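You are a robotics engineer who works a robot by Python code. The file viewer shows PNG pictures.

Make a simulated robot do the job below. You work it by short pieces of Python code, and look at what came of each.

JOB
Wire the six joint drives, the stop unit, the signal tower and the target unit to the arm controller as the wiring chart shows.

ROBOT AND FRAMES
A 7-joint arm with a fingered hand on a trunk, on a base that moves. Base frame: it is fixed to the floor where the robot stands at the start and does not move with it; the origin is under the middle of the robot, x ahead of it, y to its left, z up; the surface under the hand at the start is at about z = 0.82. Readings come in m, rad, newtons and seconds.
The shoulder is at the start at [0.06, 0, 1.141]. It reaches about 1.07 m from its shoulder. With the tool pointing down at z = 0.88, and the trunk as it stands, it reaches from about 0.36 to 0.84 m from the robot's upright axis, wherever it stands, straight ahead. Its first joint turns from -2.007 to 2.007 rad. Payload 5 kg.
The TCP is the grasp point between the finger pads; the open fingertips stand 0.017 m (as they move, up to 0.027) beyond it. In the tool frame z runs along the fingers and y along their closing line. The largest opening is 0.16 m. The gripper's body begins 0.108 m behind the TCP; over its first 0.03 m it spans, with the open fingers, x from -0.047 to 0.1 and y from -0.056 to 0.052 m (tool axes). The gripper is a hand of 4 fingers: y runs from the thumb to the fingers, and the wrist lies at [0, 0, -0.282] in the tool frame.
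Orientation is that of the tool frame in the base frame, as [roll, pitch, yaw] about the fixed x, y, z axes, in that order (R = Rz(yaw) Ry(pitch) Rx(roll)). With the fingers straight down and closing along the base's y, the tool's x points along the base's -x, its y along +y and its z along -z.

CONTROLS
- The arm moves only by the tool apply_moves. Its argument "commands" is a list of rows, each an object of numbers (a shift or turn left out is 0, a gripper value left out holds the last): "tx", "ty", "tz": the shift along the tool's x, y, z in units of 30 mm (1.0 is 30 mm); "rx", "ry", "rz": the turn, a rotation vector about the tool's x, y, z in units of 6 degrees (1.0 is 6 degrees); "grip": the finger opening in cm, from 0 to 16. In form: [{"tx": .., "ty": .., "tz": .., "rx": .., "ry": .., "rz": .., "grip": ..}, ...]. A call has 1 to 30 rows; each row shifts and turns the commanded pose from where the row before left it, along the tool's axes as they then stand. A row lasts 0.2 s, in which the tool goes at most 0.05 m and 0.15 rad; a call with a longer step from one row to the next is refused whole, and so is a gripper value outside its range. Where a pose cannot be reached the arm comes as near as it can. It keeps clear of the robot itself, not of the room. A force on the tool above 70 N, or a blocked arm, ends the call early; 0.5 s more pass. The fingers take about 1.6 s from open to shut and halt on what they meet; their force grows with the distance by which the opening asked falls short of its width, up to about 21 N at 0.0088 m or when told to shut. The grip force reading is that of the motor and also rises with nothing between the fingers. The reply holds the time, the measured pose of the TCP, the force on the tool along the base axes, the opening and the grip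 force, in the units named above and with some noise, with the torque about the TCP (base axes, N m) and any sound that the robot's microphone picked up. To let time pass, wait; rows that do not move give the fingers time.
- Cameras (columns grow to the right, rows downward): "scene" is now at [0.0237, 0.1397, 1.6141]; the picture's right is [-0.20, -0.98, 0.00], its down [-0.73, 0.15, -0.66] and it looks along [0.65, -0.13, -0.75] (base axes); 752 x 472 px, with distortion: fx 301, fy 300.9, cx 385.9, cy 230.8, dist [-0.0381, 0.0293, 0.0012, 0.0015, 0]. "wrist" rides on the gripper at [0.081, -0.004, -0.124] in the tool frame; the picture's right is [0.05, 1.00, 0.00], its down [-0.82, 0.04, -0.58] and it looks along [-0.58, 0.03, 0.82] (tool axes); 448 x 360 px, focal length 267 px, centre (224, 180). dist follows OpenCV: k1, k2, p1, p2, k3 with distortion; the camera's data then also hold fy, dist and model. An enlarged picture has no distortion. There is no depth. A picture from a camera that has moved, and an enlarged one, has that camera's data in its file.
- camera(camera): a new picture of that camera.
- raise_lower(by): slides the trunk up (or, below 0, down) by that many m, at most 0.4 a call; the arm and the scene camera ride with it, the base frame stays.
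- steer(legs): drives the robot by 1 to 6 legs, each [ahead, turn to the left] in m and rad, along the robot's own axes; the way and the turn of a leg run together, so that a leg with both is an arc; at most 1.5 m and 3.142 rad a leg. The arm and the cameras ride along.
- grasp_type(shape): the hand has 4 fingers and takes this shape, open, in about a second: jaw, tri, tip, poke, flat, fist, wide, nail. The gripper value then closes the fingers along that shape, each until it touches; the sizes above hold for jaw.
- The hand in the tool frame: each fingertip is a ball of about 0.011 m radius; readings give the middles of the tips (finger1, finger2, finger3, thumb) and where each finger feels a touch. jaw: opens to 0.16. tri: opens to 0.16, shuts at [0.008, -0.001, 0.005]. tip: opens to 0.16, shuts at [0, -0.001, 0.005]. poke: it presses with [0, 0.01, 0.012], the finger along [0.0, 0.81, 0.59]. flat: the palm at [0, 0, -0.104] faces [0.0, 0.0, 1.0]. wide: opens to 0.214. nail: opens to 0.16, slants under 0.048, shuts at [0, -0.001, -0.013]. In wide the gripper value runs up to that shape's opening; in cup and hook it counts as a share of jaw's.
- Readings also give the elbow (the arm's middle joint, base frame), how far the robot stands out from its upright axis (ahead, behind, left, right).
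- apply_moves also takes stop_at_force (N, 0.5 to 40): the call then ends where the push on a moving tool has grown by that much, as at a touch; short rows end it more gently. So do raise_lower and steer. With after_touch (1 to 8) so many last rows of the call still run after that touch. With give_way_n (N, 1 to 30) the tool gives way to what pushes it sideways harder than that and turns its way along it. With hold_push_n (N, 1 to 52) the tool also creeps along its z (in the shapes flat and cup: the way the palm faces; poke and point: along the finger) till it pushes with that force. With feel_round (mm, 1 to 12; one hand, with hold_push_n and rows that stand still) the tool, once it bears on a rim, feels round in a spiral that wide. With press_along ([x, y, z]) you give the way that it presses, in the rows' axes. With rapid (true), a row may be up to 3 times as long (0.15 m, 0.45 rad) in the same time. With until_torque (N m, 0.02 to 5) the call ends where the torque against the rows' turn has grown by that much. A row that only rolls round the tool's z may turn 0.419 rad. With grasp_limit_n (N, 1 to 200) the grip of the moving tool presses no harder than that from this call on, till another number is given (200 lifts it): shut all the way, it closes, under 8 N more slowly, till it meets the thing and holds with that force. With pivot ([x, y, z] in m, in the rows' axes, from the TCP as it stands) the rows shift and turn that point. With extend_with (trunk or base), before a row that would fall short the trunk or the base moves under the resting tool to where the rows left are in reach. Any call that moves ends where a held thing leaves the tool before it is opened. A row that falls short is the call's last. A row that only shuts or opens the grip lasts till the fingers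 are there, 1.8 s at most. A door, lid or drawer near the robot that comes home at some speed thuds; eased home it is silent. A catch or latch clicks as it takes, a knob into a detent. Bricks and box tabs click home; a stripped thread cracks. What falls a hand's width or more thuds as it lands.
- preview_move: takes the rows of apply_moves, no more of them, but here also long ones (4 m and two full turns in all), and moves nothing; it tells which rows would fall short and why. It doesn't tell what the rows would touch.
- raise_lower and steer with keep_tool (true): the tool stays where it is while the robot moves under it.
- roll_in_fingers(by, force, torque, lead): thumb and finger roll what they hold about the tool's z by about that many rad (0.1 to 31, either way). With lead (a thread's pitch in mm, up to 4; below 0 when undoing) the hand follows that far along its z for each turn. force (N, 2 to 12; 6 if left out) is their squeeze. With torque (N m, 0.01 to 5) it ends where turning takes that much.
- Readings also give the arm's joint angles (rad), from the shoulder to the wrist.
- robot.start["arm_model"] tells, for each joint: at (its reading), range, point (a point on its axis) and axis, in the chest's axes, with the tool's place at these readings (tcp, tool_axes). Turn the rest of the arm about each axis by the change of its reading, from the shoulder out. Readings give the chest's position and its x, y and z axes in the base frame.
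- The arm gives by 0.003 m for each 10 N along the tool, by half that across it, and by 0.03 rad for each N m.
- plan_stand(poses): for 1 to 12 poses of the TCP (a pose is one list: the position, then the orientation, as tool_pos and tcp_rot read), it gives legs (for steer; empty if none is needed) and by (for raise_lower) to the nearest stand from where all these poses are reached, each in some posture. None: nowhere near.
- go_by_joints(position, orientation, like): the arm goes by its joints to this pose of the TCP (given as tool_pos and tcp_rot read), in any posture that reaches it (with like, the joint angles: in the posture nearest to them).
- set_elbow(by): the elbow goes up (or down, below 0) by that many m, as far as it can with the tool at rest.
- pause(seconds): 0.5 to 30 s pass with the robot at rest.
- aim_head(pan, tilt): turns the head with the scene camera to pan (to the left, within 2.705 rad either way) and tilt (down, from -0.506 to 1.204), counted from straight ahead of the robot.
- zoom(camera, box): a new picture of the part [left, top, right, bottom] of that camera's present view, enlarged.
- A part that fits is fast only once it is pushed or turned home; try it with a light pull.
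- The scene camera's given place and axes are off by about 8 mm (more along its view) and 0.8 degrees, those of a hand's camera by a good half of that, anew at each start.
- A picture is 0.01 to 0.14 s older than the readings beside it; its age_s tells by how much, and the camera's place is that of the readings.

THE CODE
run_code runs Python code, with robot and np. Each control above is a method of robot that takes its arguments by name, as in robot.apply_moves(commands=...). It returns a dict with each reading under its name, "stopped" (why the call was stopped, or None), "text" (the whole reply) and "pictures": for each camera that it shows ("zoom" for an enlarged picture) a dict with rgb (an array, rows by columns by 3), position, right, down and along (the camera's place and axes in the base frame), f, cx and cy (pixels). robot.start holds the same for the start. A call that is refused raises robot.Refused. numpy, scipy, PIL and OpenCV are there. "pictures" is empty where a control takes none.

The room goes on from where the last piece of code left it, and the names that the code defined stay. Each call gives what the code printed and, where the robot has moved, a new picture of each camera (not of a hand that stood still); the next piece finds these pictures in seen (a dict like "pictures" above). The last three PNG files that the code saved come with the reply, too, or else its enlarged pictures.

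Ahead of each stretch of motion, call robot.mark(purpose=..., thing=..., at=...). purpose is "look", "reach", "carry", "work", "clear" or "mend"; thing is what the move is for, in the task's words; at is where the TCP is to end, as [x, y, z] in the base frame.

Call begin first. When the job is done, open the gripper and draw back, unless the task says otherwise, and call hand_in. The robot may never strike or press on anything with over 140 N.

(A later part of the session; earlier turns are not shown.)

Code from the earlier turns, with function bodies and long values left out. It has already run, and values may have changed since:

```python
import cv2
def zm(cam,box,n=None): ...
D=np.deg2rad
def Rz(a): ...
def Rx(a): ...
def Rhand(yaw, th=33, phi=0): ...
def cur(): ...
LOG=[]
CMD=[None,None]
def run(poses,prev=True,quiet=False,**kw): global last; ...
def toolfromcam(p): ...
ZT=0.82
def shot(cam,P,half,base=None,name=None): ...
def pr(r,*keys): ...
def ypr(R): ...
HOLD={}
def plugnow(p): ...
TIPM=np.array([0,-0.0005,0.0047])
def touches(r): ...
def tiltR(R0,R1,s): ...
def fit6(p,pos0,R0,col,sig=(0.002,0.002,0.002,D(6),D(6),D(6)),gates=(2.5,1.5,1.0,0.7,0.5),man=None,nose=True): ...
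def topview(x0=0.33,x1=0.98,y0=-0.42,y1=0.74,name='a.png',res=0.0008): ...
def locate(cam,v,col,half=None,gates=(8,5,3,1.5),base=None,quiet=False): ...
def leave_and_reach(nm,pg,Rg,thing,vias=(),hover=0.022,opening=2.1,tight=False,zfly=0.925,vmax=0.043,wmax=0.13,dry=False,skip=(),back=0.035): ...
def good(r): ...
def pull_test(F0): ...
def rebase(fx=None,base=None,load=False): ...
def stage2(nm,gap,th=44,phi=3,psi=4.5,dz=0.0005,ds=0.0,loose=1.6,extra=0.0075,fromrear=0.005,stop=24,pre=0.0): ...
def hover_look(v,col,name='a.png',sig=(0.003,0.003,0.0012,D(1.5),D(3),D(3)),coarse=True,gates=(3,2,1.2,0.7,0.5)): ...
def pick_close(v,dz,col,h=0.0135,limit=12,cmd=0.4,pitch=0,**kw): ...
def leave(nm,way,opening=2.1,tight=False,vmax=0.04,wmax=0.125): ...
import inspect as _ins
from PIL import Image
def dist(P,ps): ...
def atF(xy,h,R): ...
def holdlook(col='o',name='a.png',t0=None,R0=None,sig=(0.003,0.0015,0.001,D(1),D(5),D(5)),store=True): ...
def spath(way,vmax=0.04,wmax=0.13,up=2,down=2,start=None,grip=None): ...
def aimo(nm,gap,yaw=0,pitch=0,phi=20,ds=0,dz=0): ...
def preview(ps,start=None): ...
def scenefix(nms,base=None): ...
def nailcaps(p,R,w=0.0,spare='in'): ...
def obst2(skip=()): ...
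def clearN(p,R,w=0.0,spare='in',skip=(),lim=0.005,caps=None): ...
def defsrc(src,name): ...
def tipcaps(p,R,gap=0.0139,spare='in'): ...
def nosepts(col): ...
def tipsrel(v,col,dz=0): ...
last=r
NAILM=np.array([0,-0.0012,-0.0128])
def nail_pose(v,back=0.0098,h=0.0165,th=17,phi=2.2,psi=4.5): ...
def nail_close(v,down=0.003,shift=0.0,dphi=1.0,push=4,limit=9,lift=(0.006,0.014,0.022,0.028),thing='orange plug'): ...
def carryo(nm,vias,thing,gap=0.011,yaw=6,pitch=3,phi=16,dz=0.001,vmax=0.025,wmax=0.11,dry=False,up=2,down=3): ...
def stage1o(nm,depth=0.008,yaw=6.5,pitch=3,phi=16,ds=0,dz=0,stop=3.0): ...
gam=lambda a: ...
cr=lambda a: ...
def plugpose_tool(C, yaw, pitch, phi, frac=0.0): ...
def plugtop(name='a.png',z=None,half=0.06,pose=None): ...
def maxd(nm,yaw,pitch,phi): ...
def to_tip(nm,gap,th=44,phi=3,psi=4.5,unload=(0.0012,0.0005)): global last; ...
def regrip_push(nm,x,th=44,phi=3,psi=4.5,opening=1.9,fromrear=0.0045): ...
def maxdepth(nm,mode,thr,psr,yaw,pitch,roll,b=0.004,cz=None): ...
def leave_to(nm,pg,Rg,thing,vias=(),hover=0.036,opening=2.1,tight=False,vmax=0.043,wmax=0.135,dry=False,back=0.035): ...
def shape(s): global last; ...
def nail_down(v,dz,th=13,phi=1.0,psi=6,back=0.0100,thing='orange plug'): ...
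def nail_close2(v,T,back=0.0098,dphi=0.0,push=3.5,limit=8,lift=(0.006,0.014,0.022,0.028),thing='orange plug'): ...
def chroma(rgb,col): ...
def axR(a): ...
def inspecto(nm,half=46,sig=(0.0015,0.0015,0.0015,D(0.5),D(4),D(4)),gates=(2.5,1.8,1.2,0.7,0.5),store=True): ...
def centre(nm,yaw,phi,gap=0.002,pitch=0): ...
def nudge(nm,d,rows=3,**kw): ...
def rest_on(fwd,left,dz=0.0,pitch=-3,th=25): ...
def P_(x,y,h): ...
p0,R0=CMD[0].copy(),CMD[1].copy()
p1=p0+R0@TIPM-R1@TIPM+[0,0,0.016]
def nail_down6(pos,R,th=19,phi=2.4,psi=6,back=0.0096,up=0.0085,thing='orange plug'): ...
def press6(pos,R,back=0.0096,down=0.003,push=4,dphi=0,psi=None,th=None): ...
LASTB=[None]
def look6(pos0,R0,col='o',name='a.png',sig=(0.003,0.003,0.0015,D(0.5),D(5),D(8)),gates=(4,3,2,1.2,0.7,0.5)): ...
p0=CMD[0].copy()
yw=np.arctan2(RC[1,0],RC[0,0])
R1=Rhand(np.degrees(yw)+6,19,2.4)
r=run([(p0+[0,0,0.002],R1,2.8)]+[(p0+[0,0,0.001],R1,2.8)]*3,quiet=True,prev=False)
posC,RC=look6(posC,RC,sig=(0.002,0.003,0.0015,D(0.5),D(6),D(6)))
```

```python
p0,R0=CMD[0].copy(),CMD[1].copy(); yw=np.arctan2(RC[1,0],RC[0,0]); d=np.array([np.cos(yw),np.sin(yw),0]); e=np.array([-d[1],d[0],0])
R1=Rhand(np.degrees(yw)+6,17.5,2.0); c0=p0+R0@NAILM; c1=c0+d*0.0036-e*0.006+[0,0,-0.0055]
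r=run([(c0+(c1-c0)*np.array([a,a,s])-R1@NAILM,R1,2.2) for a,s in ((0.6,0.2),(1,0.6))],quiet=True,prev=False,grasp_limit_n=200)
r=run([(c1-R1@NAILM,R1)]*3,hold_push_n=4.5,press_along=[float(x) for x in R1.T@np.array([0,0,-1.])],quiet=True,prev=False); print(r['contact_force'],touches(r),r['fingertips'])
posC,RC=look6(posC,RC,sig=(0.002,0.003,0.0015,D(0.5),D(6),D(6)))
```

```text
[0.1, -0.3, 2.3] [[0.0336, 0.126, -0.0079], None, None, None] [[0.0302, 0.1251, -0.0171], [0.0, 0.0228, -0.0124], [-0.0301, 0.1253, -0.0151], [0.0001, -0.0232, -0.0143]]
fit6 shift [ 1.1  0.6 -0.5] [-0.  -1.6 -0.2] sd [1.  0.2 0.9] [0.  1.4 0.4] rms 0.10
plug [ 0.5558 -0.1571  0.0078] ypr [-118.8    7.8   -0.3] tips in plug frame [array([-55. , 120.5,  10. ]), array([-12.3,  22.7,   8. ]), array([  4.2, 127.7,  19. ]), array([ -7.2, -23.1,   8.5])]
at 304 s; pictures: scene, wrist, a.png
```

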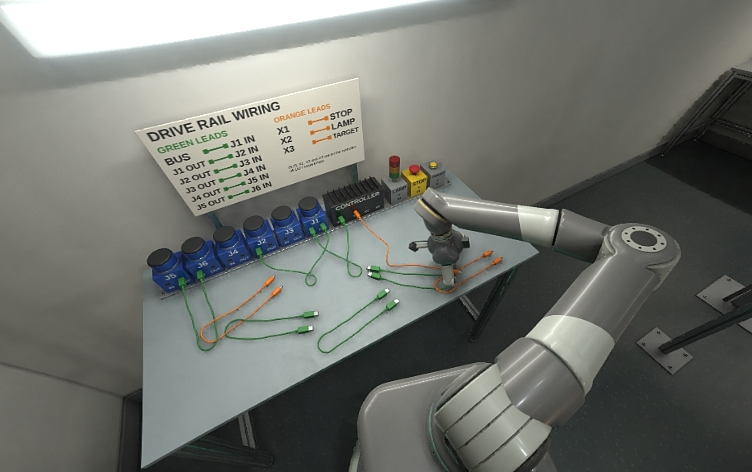

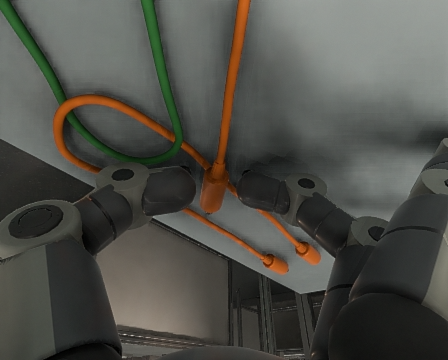

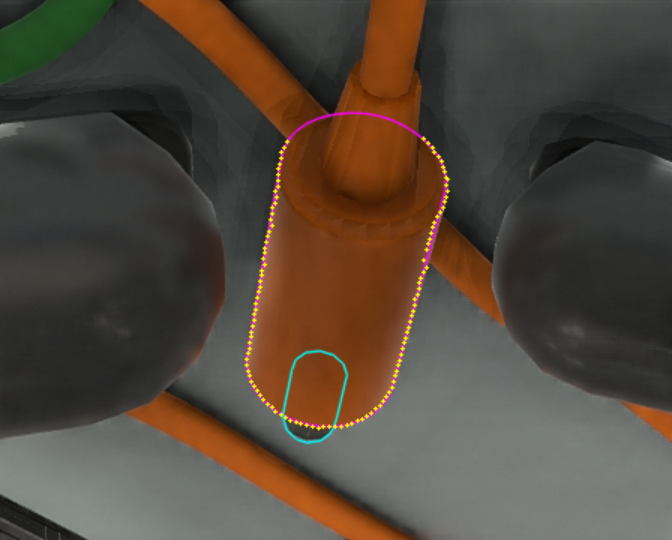

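```python
b=robot.camera(camera='wrist')['pictures']['wrist']; CMD[0],CMD[1]=toolfromcam(b); p0,R0=CMD[0].copy(),CMD[1].copy()
R1=Rhand(np.degrees(yw)+6,17.5,2.0); p1=p0+R0@NAILM-R1@NAILM+d*0.0006+[0,0,-0.0018]
robot.mark(purpose='carry',thing='orange plug for STOP',at=[float(x) for x in p1+[0,0,0.03]])
r=run([(p1,R1),(p1,R1),(p1,R1,0.0)]+[(p1+[0,0,z],R1) for z in (0.006,0.014,0.023,0.03)],grasp_limit_n=6.5,quiet=True,prev=False); pr(r)
Rp=R1.T@RC; holdlook('o',name='b.png',t0=NAILM+Rp@np.array([0.009,0,-0.007]),R0=Rp,sig=(0.002,0.0015,0.002,D(1),D(6),D(4)))
base=topview(0.42,0.88,-0.36,0.26,res=0.0005)
```

```text
clock: 306.4 | tool_pos: [0.5613, -0.1527, 0.8515] | tcp_rot: [3.108, 0.3, 1.181] | contact_force: [0.6, -0.3, 0.1] | torque: [-0.01, 0.0, 0.03] | gripper_width: 0.0089 | grip_force: 6.8 | fingertips: [[0.0302, 0.1059, 0.0004], [0.0007, 0.014, -0.0116], [-0.0304, 0.101, 0.0008], [0.0008, -0.0179, -0.0139]] | touch: [-, [0.0013, 0.006, -0.0096], -, [0.0005, -0.0081, -0.0108]] | joint angles: [1.216, 1.412, 1.443, 2.122, -2.299, 2.037, 0.597] | 
fit6 shift [ 1.3  0.9 -0.6] [ 0.  -0.6  2.2] sd [1.3 0.2 1.3] [1.  1.9 0.4] rms 0.12
plug in tool mm [-8.9 -1.9 -3.6] axis [-0.985 -0.074  0.155] tips in plug frame [array([-11.9,  14.7,   7.3]), array([-10. , -17.2,   7.8])]
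at 306 s; pictures: scene, wrist, b.png, a.png
```

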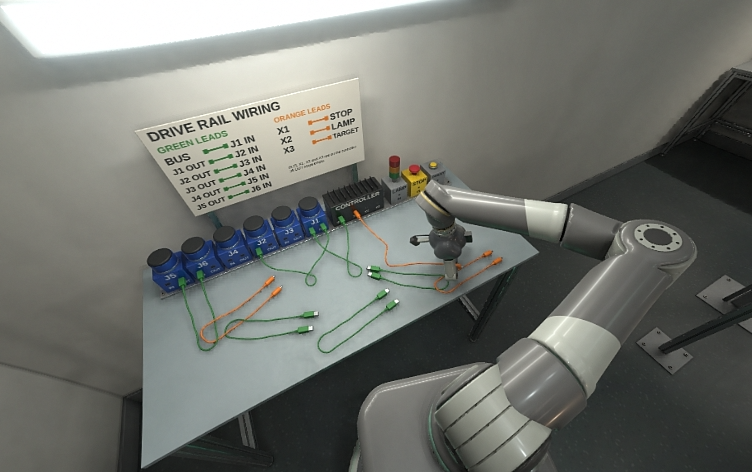

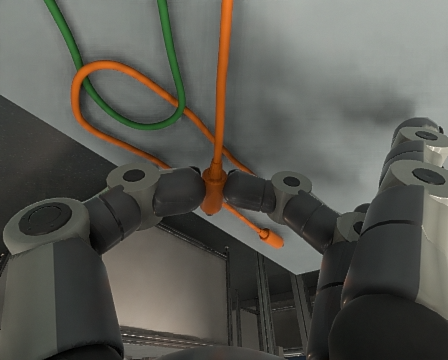

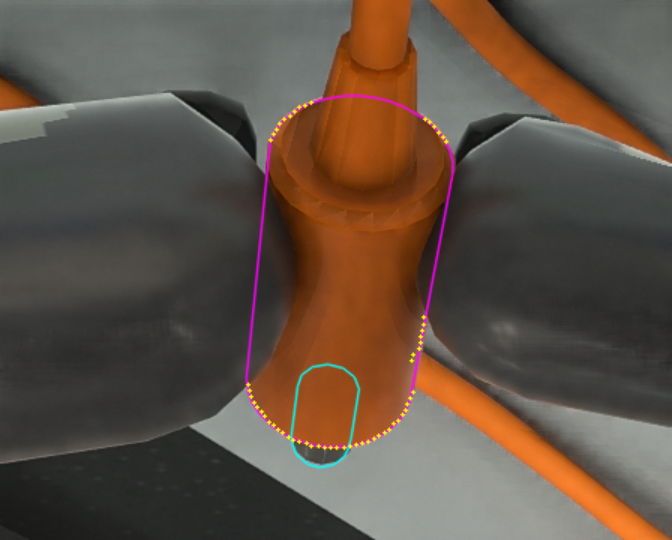

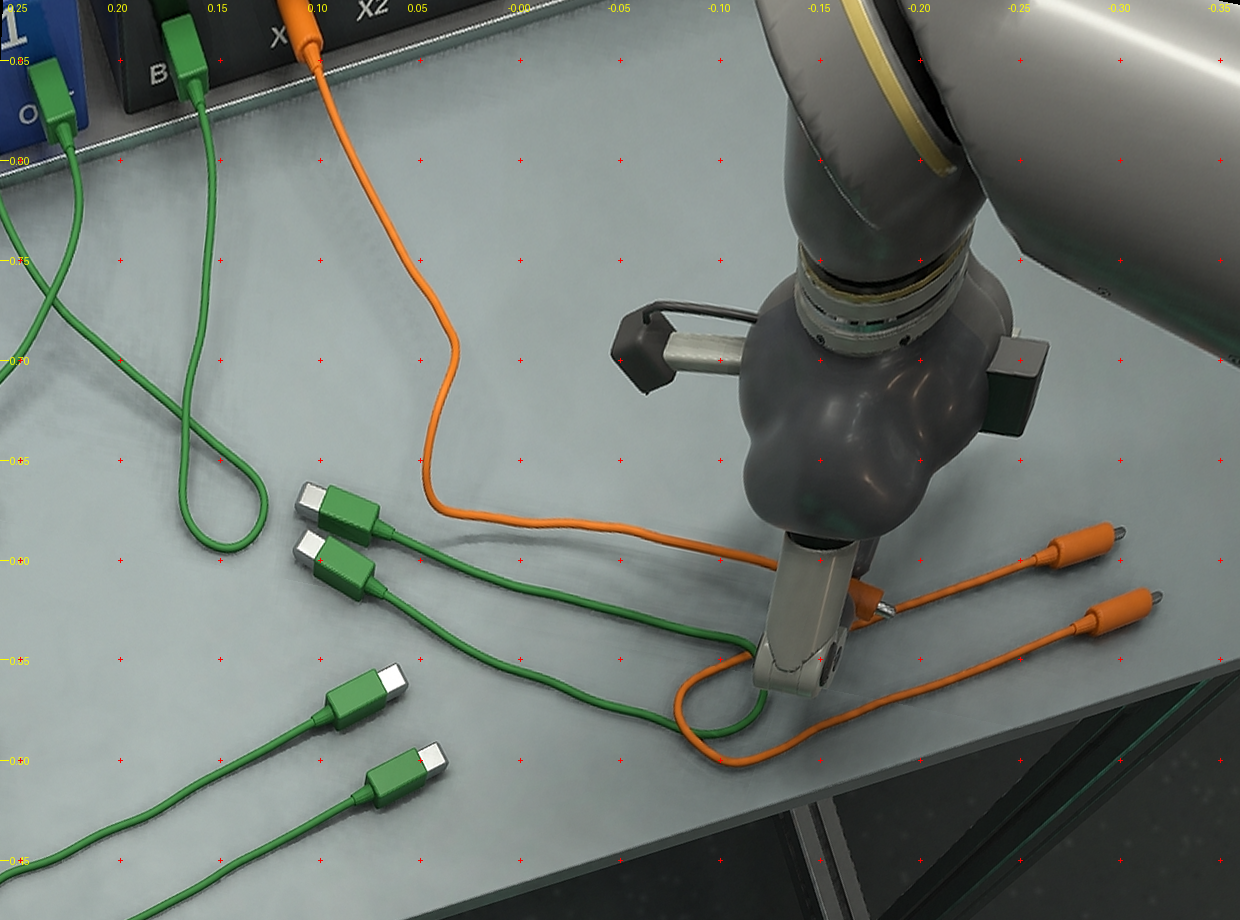

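```python
vG5a,im,p=locate('scene',[0.622,0.086,D(72)],'g',base=base); vG5b,im,p=locate('scene',[0.594,0.088,D(58)],'g',base=base)
rebase(); p0,R0=CMD[0].copy(),CMD[1].copy()
ph,Rh=plugpose_tool([vG5a[0]-0.001,vG5a[1]-0.003,ZT+0.0137+0.007+0.024],63,4,15,0.0)
way=[(np.array([0.60,-0.175,0.872]),Rhand(-85,15,6)),(np.array([0.675,-0.15,0.885]),Rhand(-20,14,10)),(np.array([0.675,-0.04,0.89]),Rhand(40,13,14)),(ph+[0.006,-0.02,0.008],Rh),(ph,Rh)]
ps=spath(way,vmax=0.03,wmax=0.135,up=2,down=3); bad=[(i,c) for i,q in enumerate(ps) for c in clearN(q[0],q[1],lim=0.004)]; print(len(ps),bad,preview(ps+[(ph-[0,0,0.035],Rh)]))
robot.mark(purpose='carry',thing='orange plug for STOP, onto a flat support for a deeper pinch',at=[float(x) for x in ph-[0,0,0.03]])
r=run(ps,quiet=True,prev=False); pr(r)
holdlook('o',name='b.png',sig=(0.002,0.0015,0.002,D(1),D(5),D(4)))
vP,dzP=hover_look(vG5a+[-0.002,-0.002,0],'g')
```

```text
scene at [0.62   0.0861] yaw 67.5 rms 0.09
scene at [0.5937 0.0883] yaw 58.7 rms 0.07
28 [] every row is in reach
fingertips at the last pose, as now bent (base frame): [[0.507, 0.089, 0.846], [0.604, 0.078, 0.841], [0.537, 0.14, 0.858], [0.633, 0.066, 0.835]]
clock: 312.4 | tool_pos: [0.6159, 0.0765, 0.8609] | tcp_rot: [2.882, 0.239, -2.019] | contact_force: [0.8, 0.4, 0.4] | torque: [-0.03, 0.01, -0.01] | gripper_width: 0.0089 | grip_force: 6.5 | fingertips: [[0.0304, 0.1028, 0.0027], [0.0007, 0.014, -0.0116], [-0.0303, 0.095, 0.0051], [0.0002, -0.0177, -0.0151]] | touch: [-, [0.0014, 0.0067, -0.0102], -, [-0.0005, -0.008, -0.0112]] | joint angles: [0.988, 1.464, 1.475, 1.916, -1.628, 1.518, -2.316] | 
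fit6 shift [-0.7  0.   0.4] [-0.   2.6  1.3] sd [1.1 0.2 1.1] [1.  1.5 0.3] rms 0.07
plug in tool mm [-8.3 -1.8 -4.1] axis [-0.978 -0.055  0.201] tips in plug frame [array([-11.2,  14.9,   6.3]), array([ -9.7, -16.9,   8.2])]
plug [0.612 0.077] shift mm [-6.1 -7. ] dz mm -0.9 roll,pitch [-2.5  3.1] yaw 78.7 (was 67.5) rms 0.37 sd [0.2 1.4 1.4]
at 312 s; pictures: scene, wrist, b.png, a.png
```

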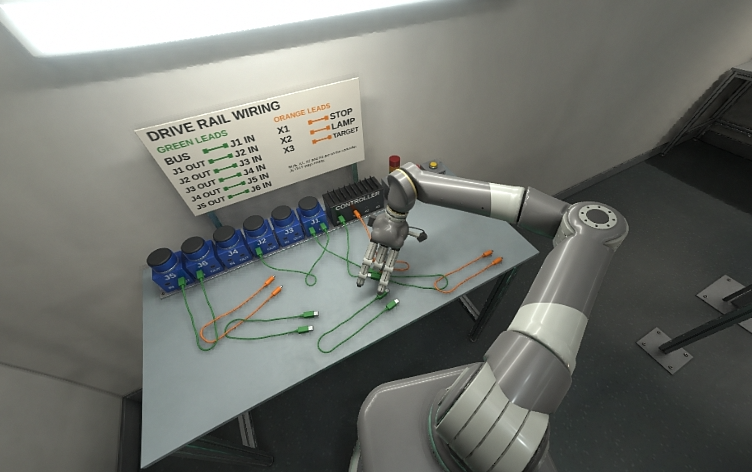

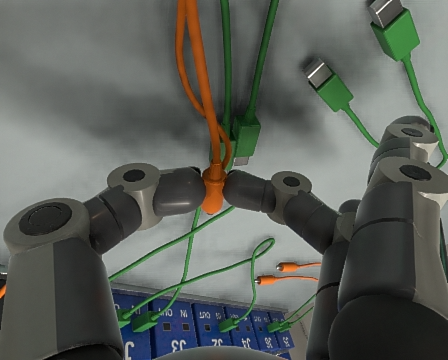

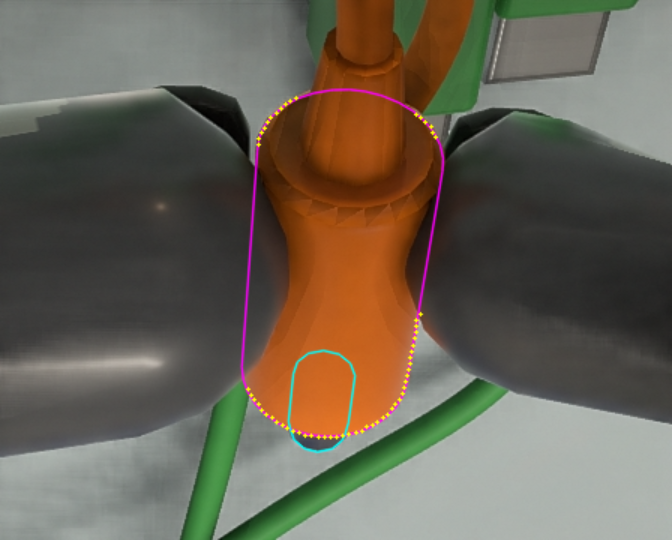

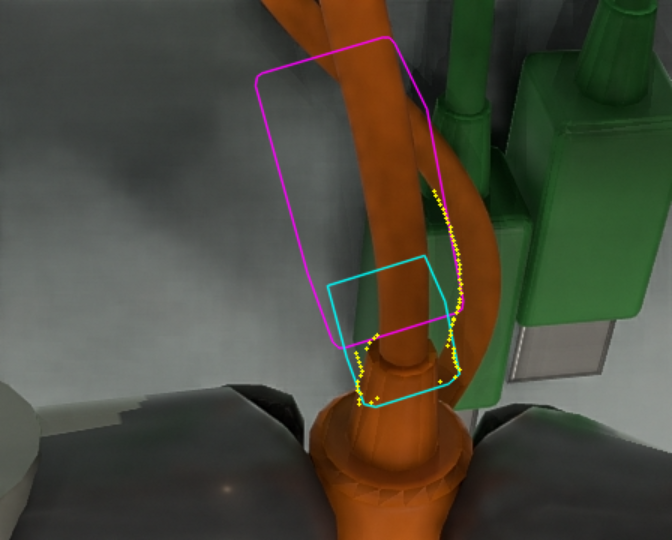

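```python
names=[k for k,v in globals().items() if callable(v) and getattr(v,'__module__',None) in (None,'__main__',__name__) and not k.startswith('_')]
print(names)
r=robot.camera(camera='wrist'); r2=robot.camera(camera='scene')
from PIL import Image
Image.fromarray(r['pictures']['wrist']['rgb']).resize((896,720)).save('w.png')
Image.fromarray(r2['pictures']['scene']['rgb']).resize((1504,944)).save('s.png')
print(r['text'])
```

```text
['sv', 'ray', 'onz', 'onx', 'proj', 'tri', 'zm', 'projN', 'ortho', 'zat', 'Rm', 'rpy', 'Rz', 'Rx', 'Ry', 'Rhand', 'cur', 'rows_from', 'fk', 'lin', 'big', 'fitbox', 'onpl', 'show', 'path', 'run', 'camR', 'toolfromcam', 'kind', 'cal', 'PJ', 'colmask', 'contour', 'bodypts', 'ring', 'nosepts', 'tailpts', 'sdist', 'pick', 'flatpose', 'fitflat', 'overlay', 'best', 'mosaic', 'crop', 'railax', 'face', 'facemos', 'sock', 'isround', 'findsock', 'diag', 'BA', 'toolnow', 'balls', 'grasp_pose', 'ik', 'shot', 'inview', 'addview', 'pr', 'plugortho', 'tipmask', 'edgesearch', 'noseedges', 'fithand', 'ypr', 'sethold', 'plugnow', 'toolfor', 'noselen', 'presock', 'locate', 'sols', 'inspect', 'aim', 'NTZ', 'touches', 'pivot_path', 'fixview', 'PIV', 'fx', 'rebase', 'tips_at', 'silpts', 'chroma', 'siledges', 'fitgen', 'bodyhalf', 'seated', 'toolpt', 'tiltR', 'leave_and_reach', 'hover_look', 'pick_close', 'fit6', 'drawsock', 'carry', 'stage1', 'look_in', 'facemap', 'heard', 'stage2', 'push_home', 'pull_test', 'topview', 'handcaps', 'boxd', 'obstacles', 'clear', 'checkpath', 'good', 'leave', 'dist', 'atF', 'holdlook', 'spath', 'aimo', 'preview', 'scenefix', 'nailcaps', 'obst2', 'clearN', 'defsrc', 'tipcaps', 'maxdepth', 'tipsrel', 'nail_pose', 'nail_close', 'carryo', 'inspecto', 'stage1o', 'fx_', 'gam', 'cr', 'plugpose_tool', 'plugtop', 'look6', 'maxd', 'to_tip',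 'regrip_push', 'leave_to', 'shape', 'nail_down', 'nail_close2', 'axR', 'centre', 'nudge', 'rest_on', 'P_', 'nail_down6', 'press6']
taken
at 312 s; pictures: w.png, s.png
```

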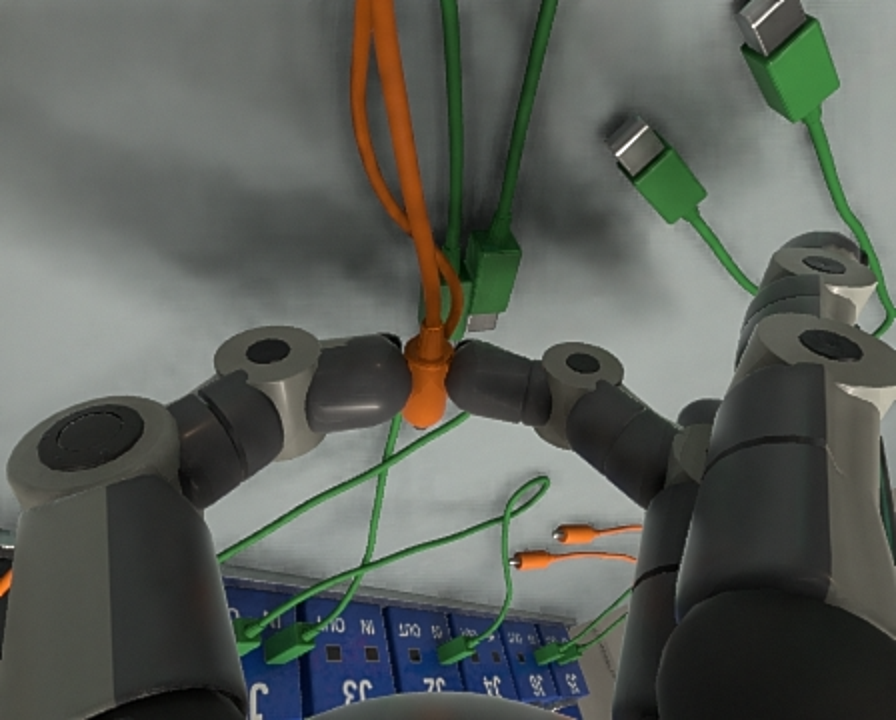

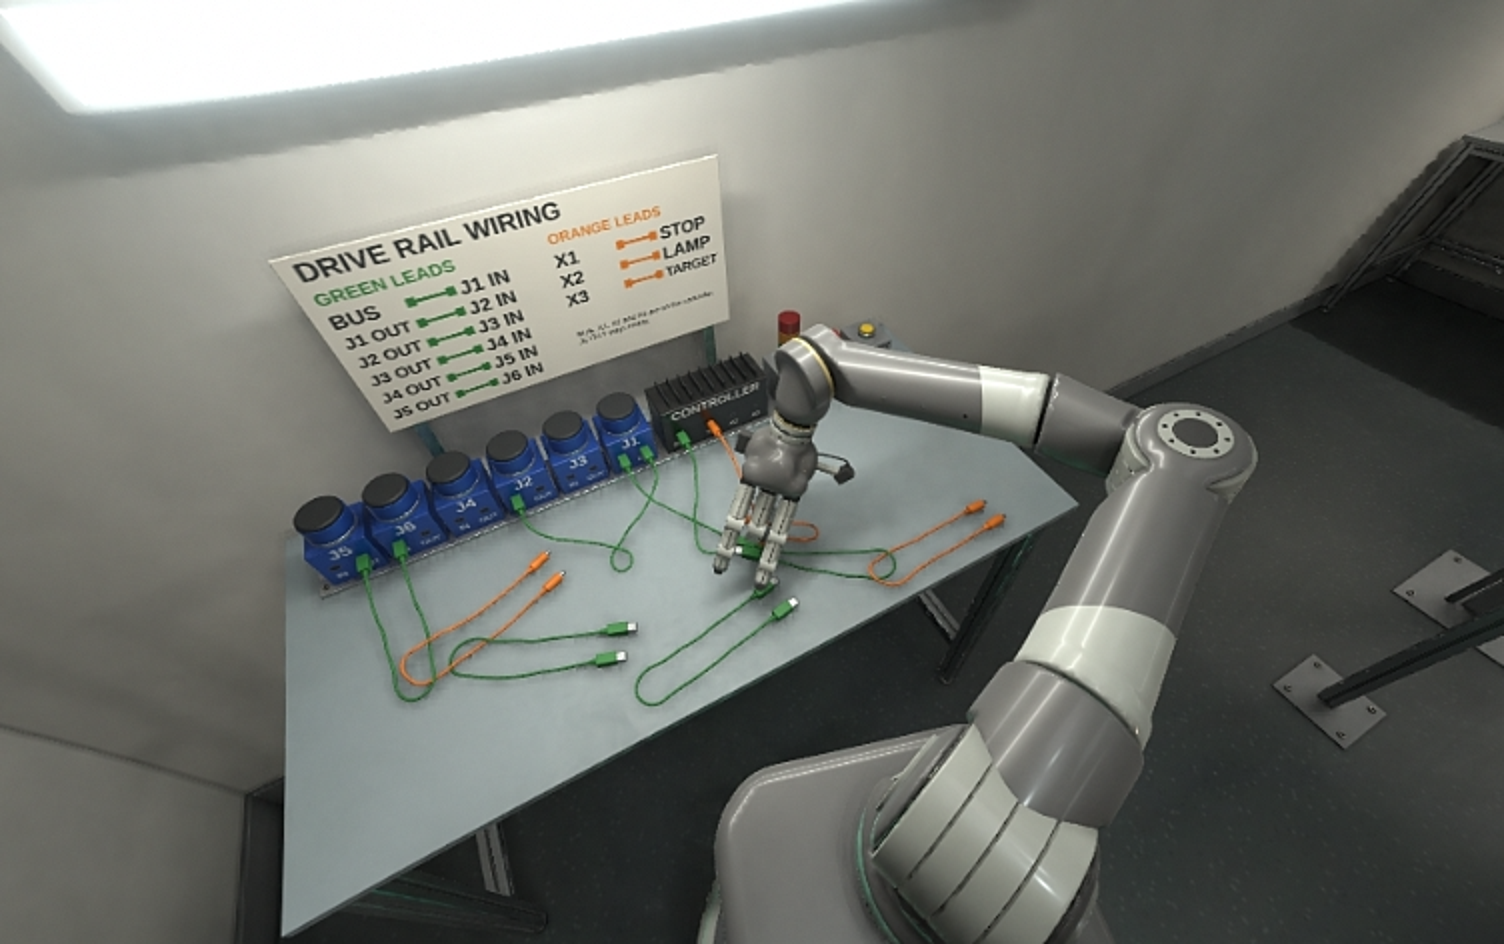

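```python
plugtop('a.png',z=ZT+0.0137,half=0.07)
z=zm('wrist',[160,90,290,220]); Image.fromarray(np.clip(z['rgb'].astype(float)**0.8*3.3,0,255).astype('u1')).resize((900,900)).save('b.png')
z=zm('scene',[330,200,480,320]); Image.fromarray(z['rgb']).resize((1125,900)).save('c.png')
```

```text
plug [0.6211 0.0811 0.8672] [64.2085  1.7695 11.6618]
at 312 s; pictures: a.png, b.png, c.png
```

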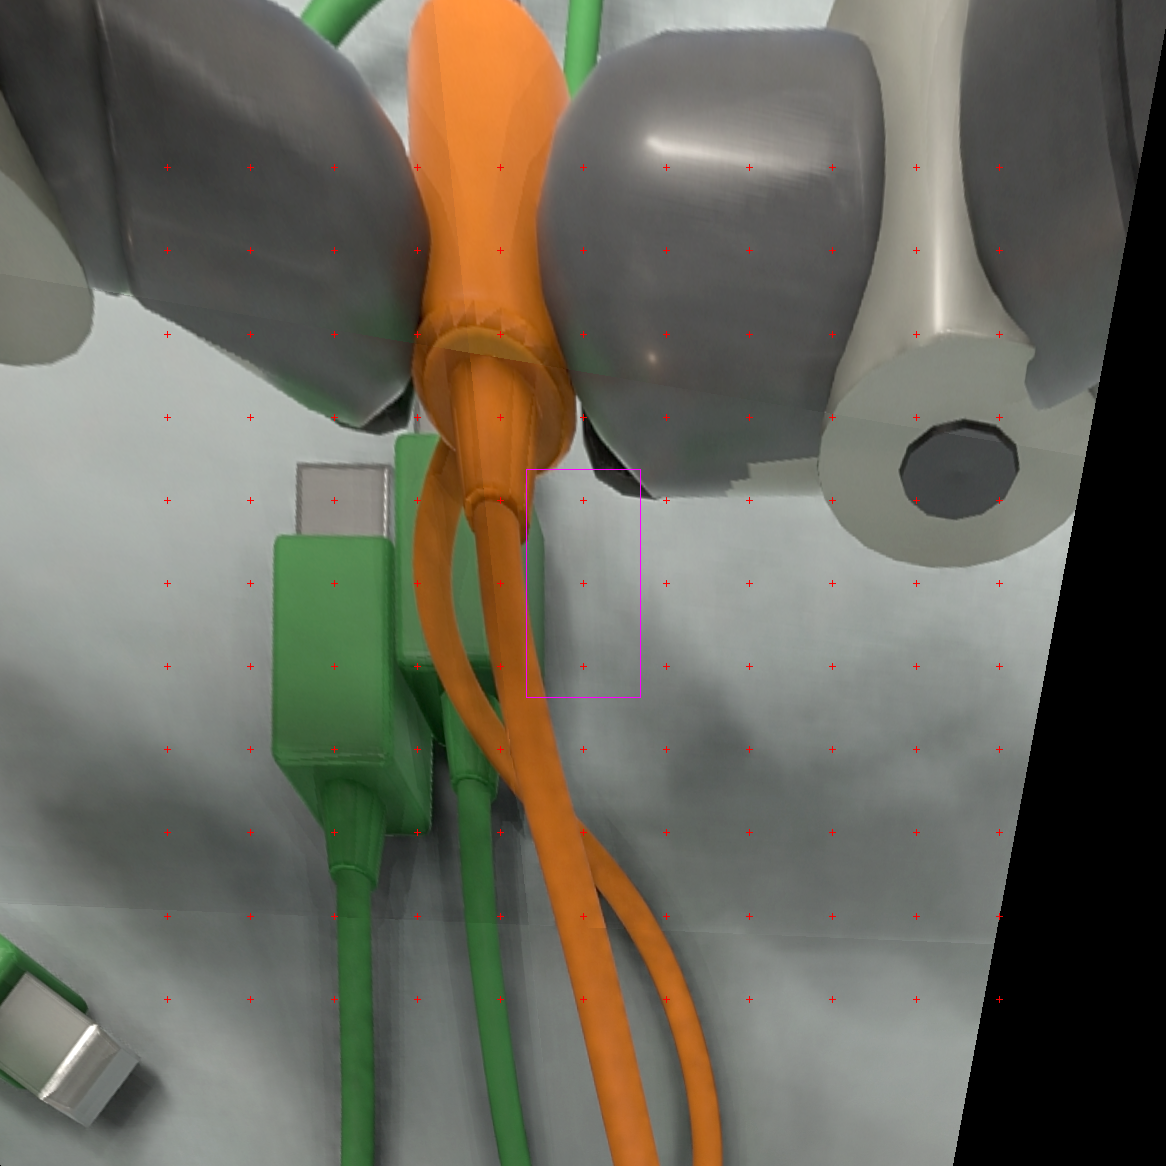

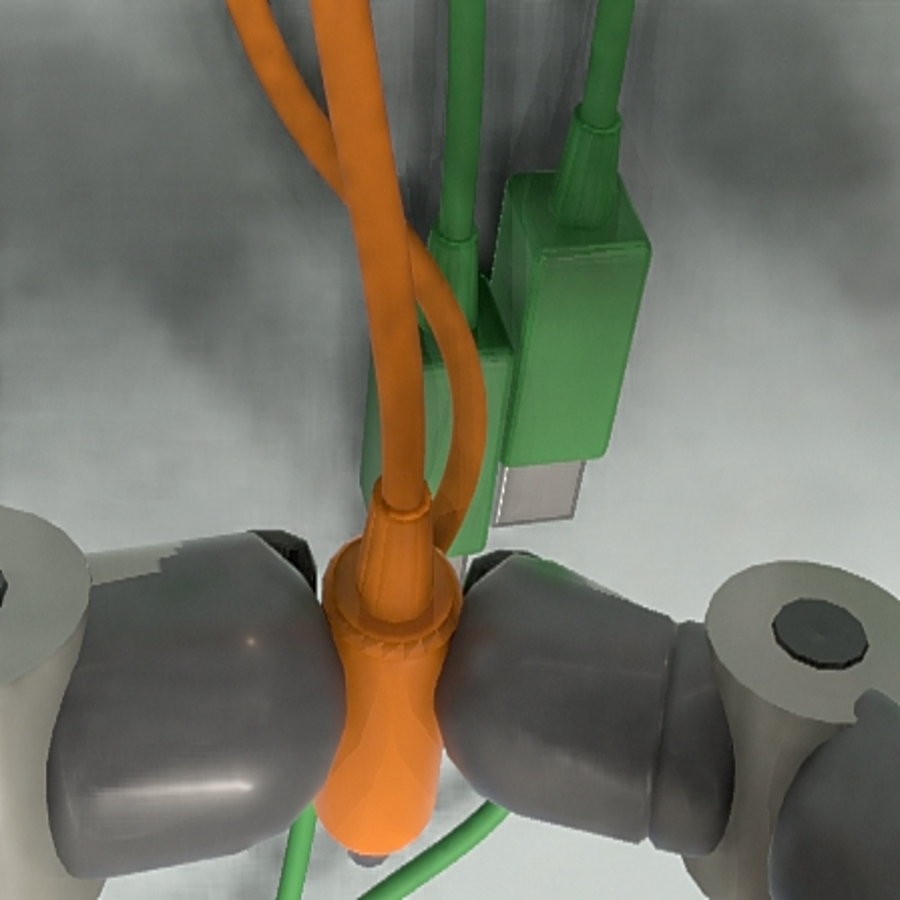

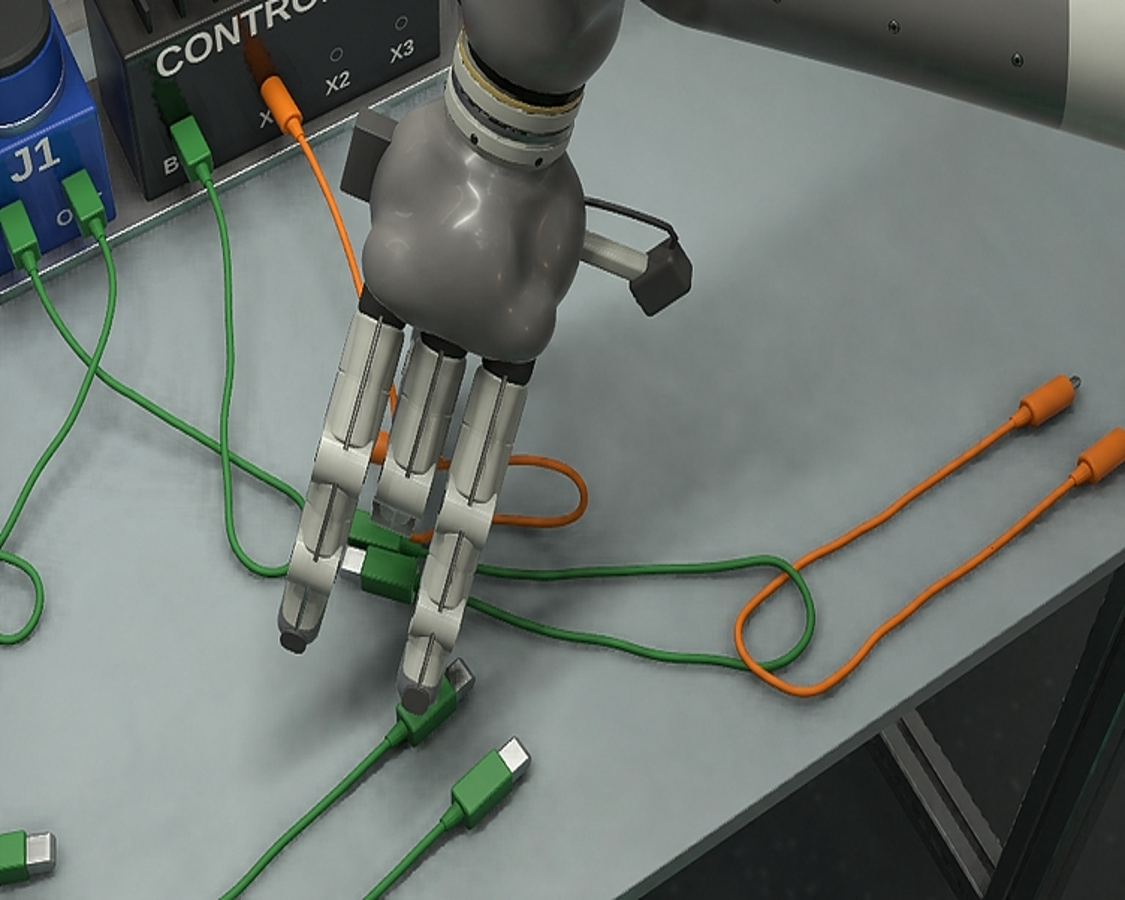

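```python
b=robot.camera(camera='wrist')['pictures']['wrist']; pos,R=plugnow(b); rebase(base=b); p0,R0=CMD[0].copy(),CMD[1].copy()
yw=np.radians(64.2); d=np.array([np.cos(yw),np.sin(yw),0]); e=np.array([-d[1],d[0],0])
G5A=np.array([0.6211,0.0811,0])+d*0.004+e*0.015; G5B=np.array([0.6211,0.0811,0])-d*0.0078+e*0.0298; print(G5A,G5B)
C=np.array([0.6211,0.0811,ZT+0.02065+0.0015])+d*0.0042+e*0.0121
p1,R1=plugpose_tool(C,64.2,0,18)
ps=[(p0+(p1-p0)*np.array([a,a,s]),tiltR(R0,R1,a)) for a,s in ((0.3,0.08),(0.7,0.3),(0.95,0.6),(1,0.85),(1,1),(1,1))]
print(clearN(p1,R1,lim=0.015),clearN(p1-[0,0,0.007],R1,0.002,lim=0.015))
robot.mark(purpose='mend',thing='orange plug: rest it on a green plug for a deeper pinch',at=[float(x) for x in p1])
r=run(ps,quiet=True,stop_at_force=3); pr(r)
holdlook('o',name='b.png'); plugtop('a.png',z=ZT+0.0137,half=0.05)
```

```text
[0.6093 0.0912 0.    ] [0.5909 0.087  0.    ]
[('thumb', 'bench', 8.7)] [('thumb', 'bench', 1.1)]
clock: 314.3 | tool_pos: [0.6059, 0.0857, 0.8381] | tcp_rot: [2.827, 0.206, -2.031] | contact_force: [0.6, -0.4, 0.6] | torque: [0.01, 0.03, 0.01] | gripper_width: 0.0089 | grip_force: 6.4 | fingertips: [[0.0304, 0.1028, 0.0027], [0.0007, 0.014, -0.0116], [-0.0303, 0.095, 0.0051], [0.0002, -0.0177, -0.0151]] | touch: [-, [0.0016, 0.0057, -0.0103], -, [0.0006, -0.0082, -0.011]] | joint angles: [0.949, 1.504, 1.436, 1.89, -1.642, 1.539, -2.309] | 
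fit6 shift [-0.2  0.   0.2] [-0.  -0.5  0.3] sd [0.9 0.1 0.8] [1.  1.3 0.3] rms 0.08
plug in tool mm [-8.1 -1.7 -4.3] axis [-0.98  -0.049  0.194] tips in plug frame [array([-10.8,  14.9,   6.2]), array([ -9.5, -16.9,   8.1])]
plug [0.6098 0.0929 0.8446] [64.4628  0.4357 14.7437]
at 314 s; pictures: scene, wrist, b.png, a.png
```

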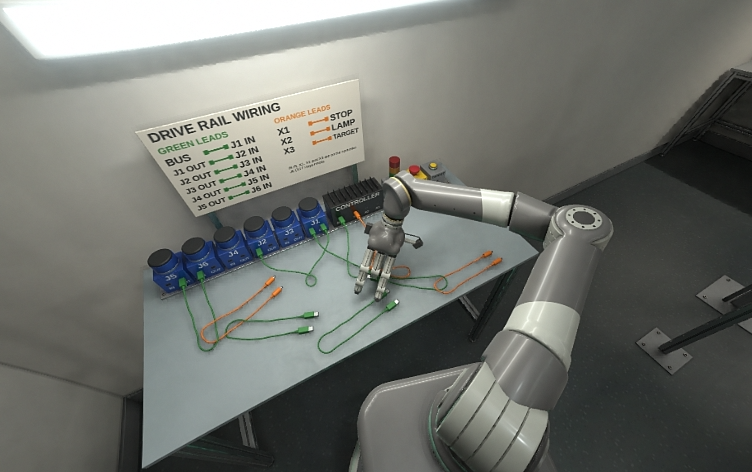

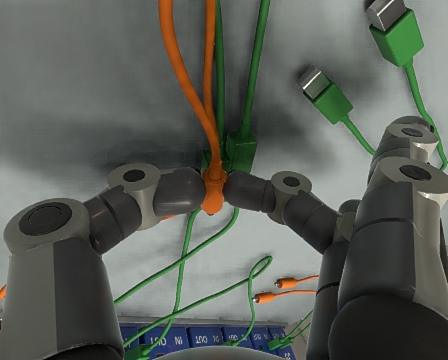

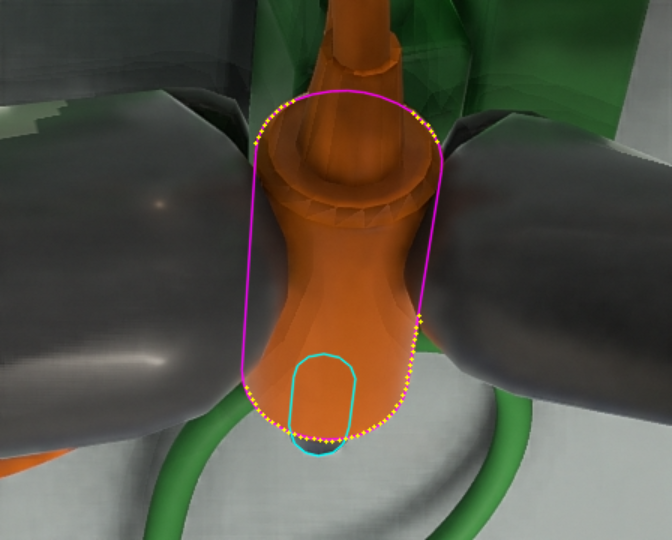

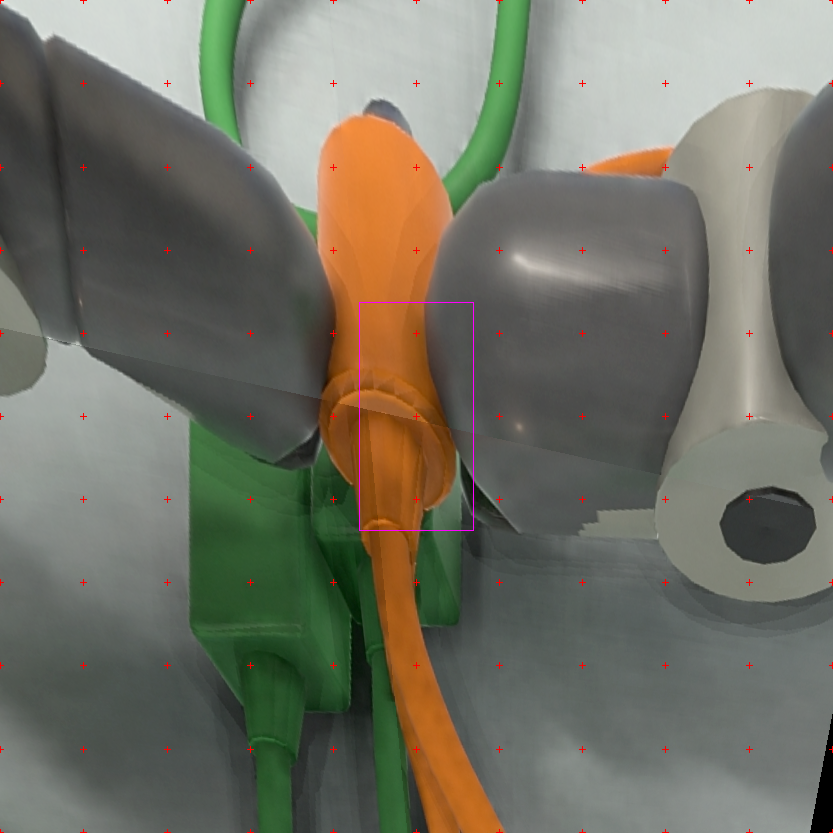

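```python
p0,R0=CMD[0].copy(),CMD[1].copy(); zt=R0[:,2]; dn=zt-d*(zt@d); dn/=np.linalg.norm(dn); print(dn)
p1=p0+e*0.0015+d*0.001+[0,0,-0.0018]
robot.mark(purpose='mend',thing='orange plug: deeper pinch',at=[float(x) for x in p1+dn*0.008])
r=run([(p1,R0)]+[(p1+dn*0.002*i+d*0.0003*i,R0) for i in range(1,5)]+[(p1+dn*0.008+d*0.0012,R0)]*2,quiet=True,prev=False,stop_at_force=14,grasp_limit_n=4); pr(r)
holdlook('o',name='b.png',t0=HOLD['t']+[0,0,-0.003],sig=(0.003,0.0015,0.003,D(1),D(6),D(6))); plugtop('a.png',z=ZT+0.0137,half=0.05)
```

```text
[-0.2821  0.1364 -0.9496]
clock: 315.8 | tool_pos: [0.6021, 0.0882, 0.8325] | tcp_rot: [2.828, 0.205, -2.03] | contact_force: [1.0, 0.2, 6.6] | mean force: [0.85, -0.26, 6.61] | torque: [0.01, -0.03, 0.0] | gripper_width: 0.0098 | grip_force: 4.1 | fingertips: [[0.0302, 0.1086, -0.0023], [0.0007, 0.014, -0.0116], [-0.0304, 0.1037, 0.0005], [0.0002, -0.0177, -0.0151]] | touch: [-, [0.0009, 0.0054, -0.0104], -, [0.0001, -0.0071, -0.0117]] | joint angles: [0.946, 1.511, 1.424, 1.897, -1.648, 1.524, -2.295] | 
fit6 shift [-2.9  0.1  0.8] [-0.1 -1.3  3.1] sd [1.5 0.2 1.3] [1.  2.2 0.4] rms 0.16
plug in tool mm [-5.5 -1.5 -8.7] axis [-0.985  0.006  0.174] tips in plug frame [array([-6.5, 15.4,  2.7]), array([ -6.8, -16.5,   4.5])]
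plug [0.6077 0.0915 0.8415] [67.0853  2.4146 14.4737]
at 316 s; pictures: scene, wrist, b.png, a.png
```

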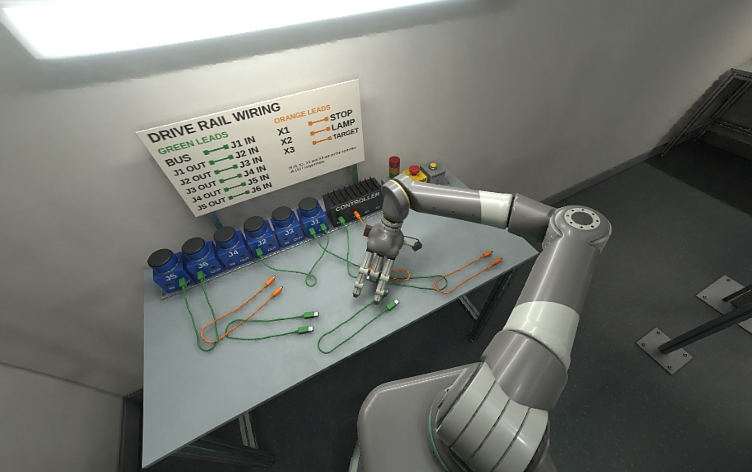

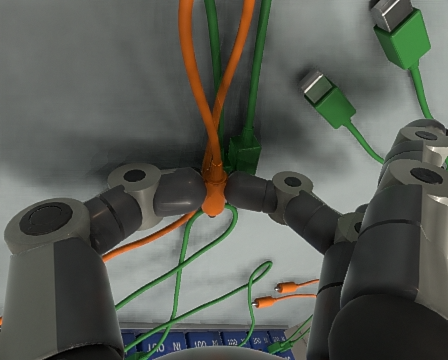

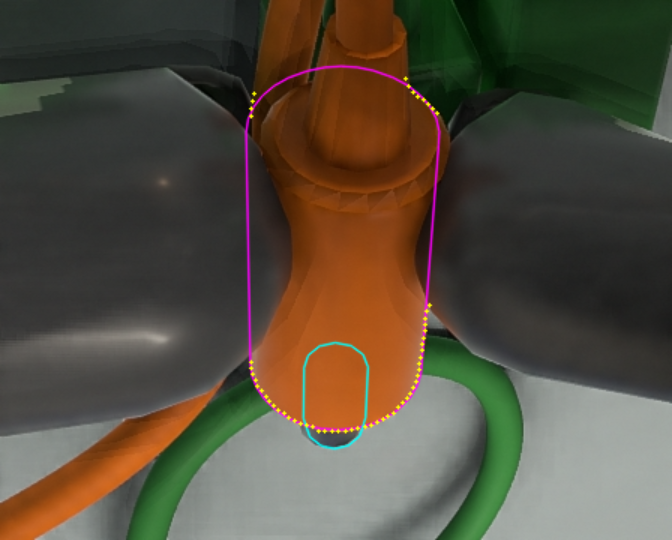

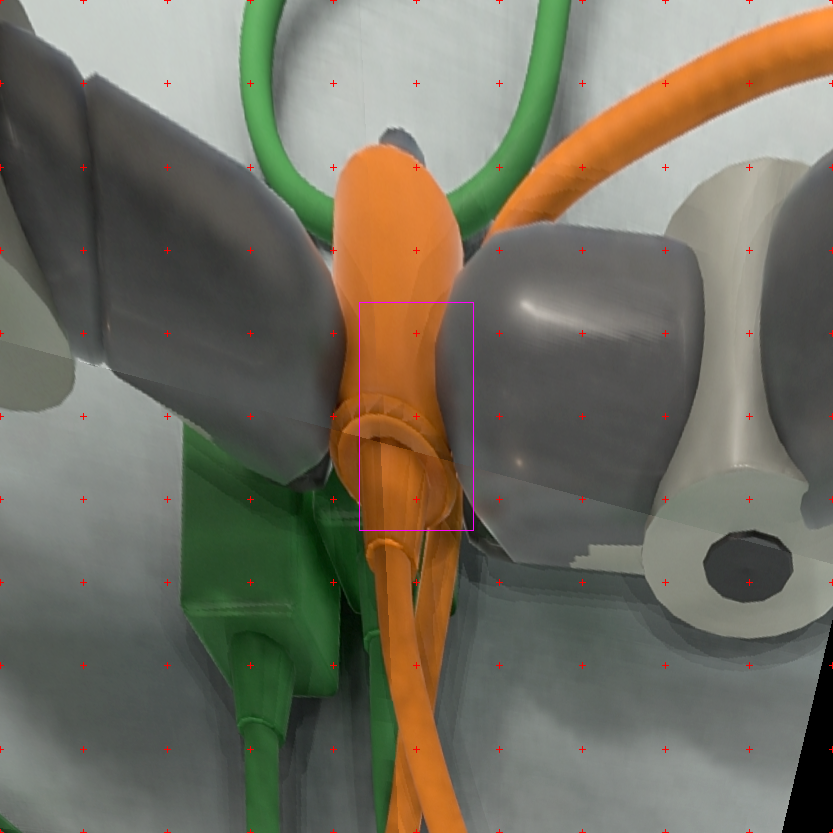

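```python
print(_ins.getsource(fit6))
holdlook('o',name='b.png',t0=np.array([-0.0081,-0.0015,-0.005]),R0=axR([-0.98,-0.04,0.194]),sig=(0.001,0.001,0.001,D(1),D(3),D(3)))
z=zm('wrist',[175,125,255,225]); Image.fromarray(np.clip(z['rgb'].astype(float)**0.7*6,0,255).astype('u1')).resize((800,1000)).save('a.png'); print(z['rgb'].shape)
```

```text
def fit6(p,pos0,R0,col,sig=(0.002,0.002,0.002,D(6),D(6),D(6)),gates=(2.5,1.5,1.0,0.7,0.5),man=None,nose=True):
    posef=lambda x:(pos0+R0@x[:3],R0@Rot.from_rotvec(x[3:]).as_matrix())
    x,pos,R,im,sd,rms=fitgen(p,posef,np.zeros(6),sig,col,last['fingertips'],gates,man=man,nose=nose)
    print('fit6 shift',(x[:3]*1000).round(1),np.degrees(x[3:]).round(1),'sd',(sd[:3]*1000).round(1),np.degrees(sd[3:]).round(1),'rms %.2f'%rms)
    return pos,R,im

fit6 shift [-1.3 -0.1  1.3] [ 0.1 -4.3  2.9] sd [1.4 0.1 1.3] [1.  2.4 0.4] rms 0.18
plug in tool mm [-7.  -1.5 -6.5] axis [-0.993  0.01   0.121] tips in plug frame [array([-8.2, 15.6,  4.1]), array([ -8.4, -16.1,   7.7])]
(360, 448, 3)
at 316 s; pictures: b.png, a.png
```

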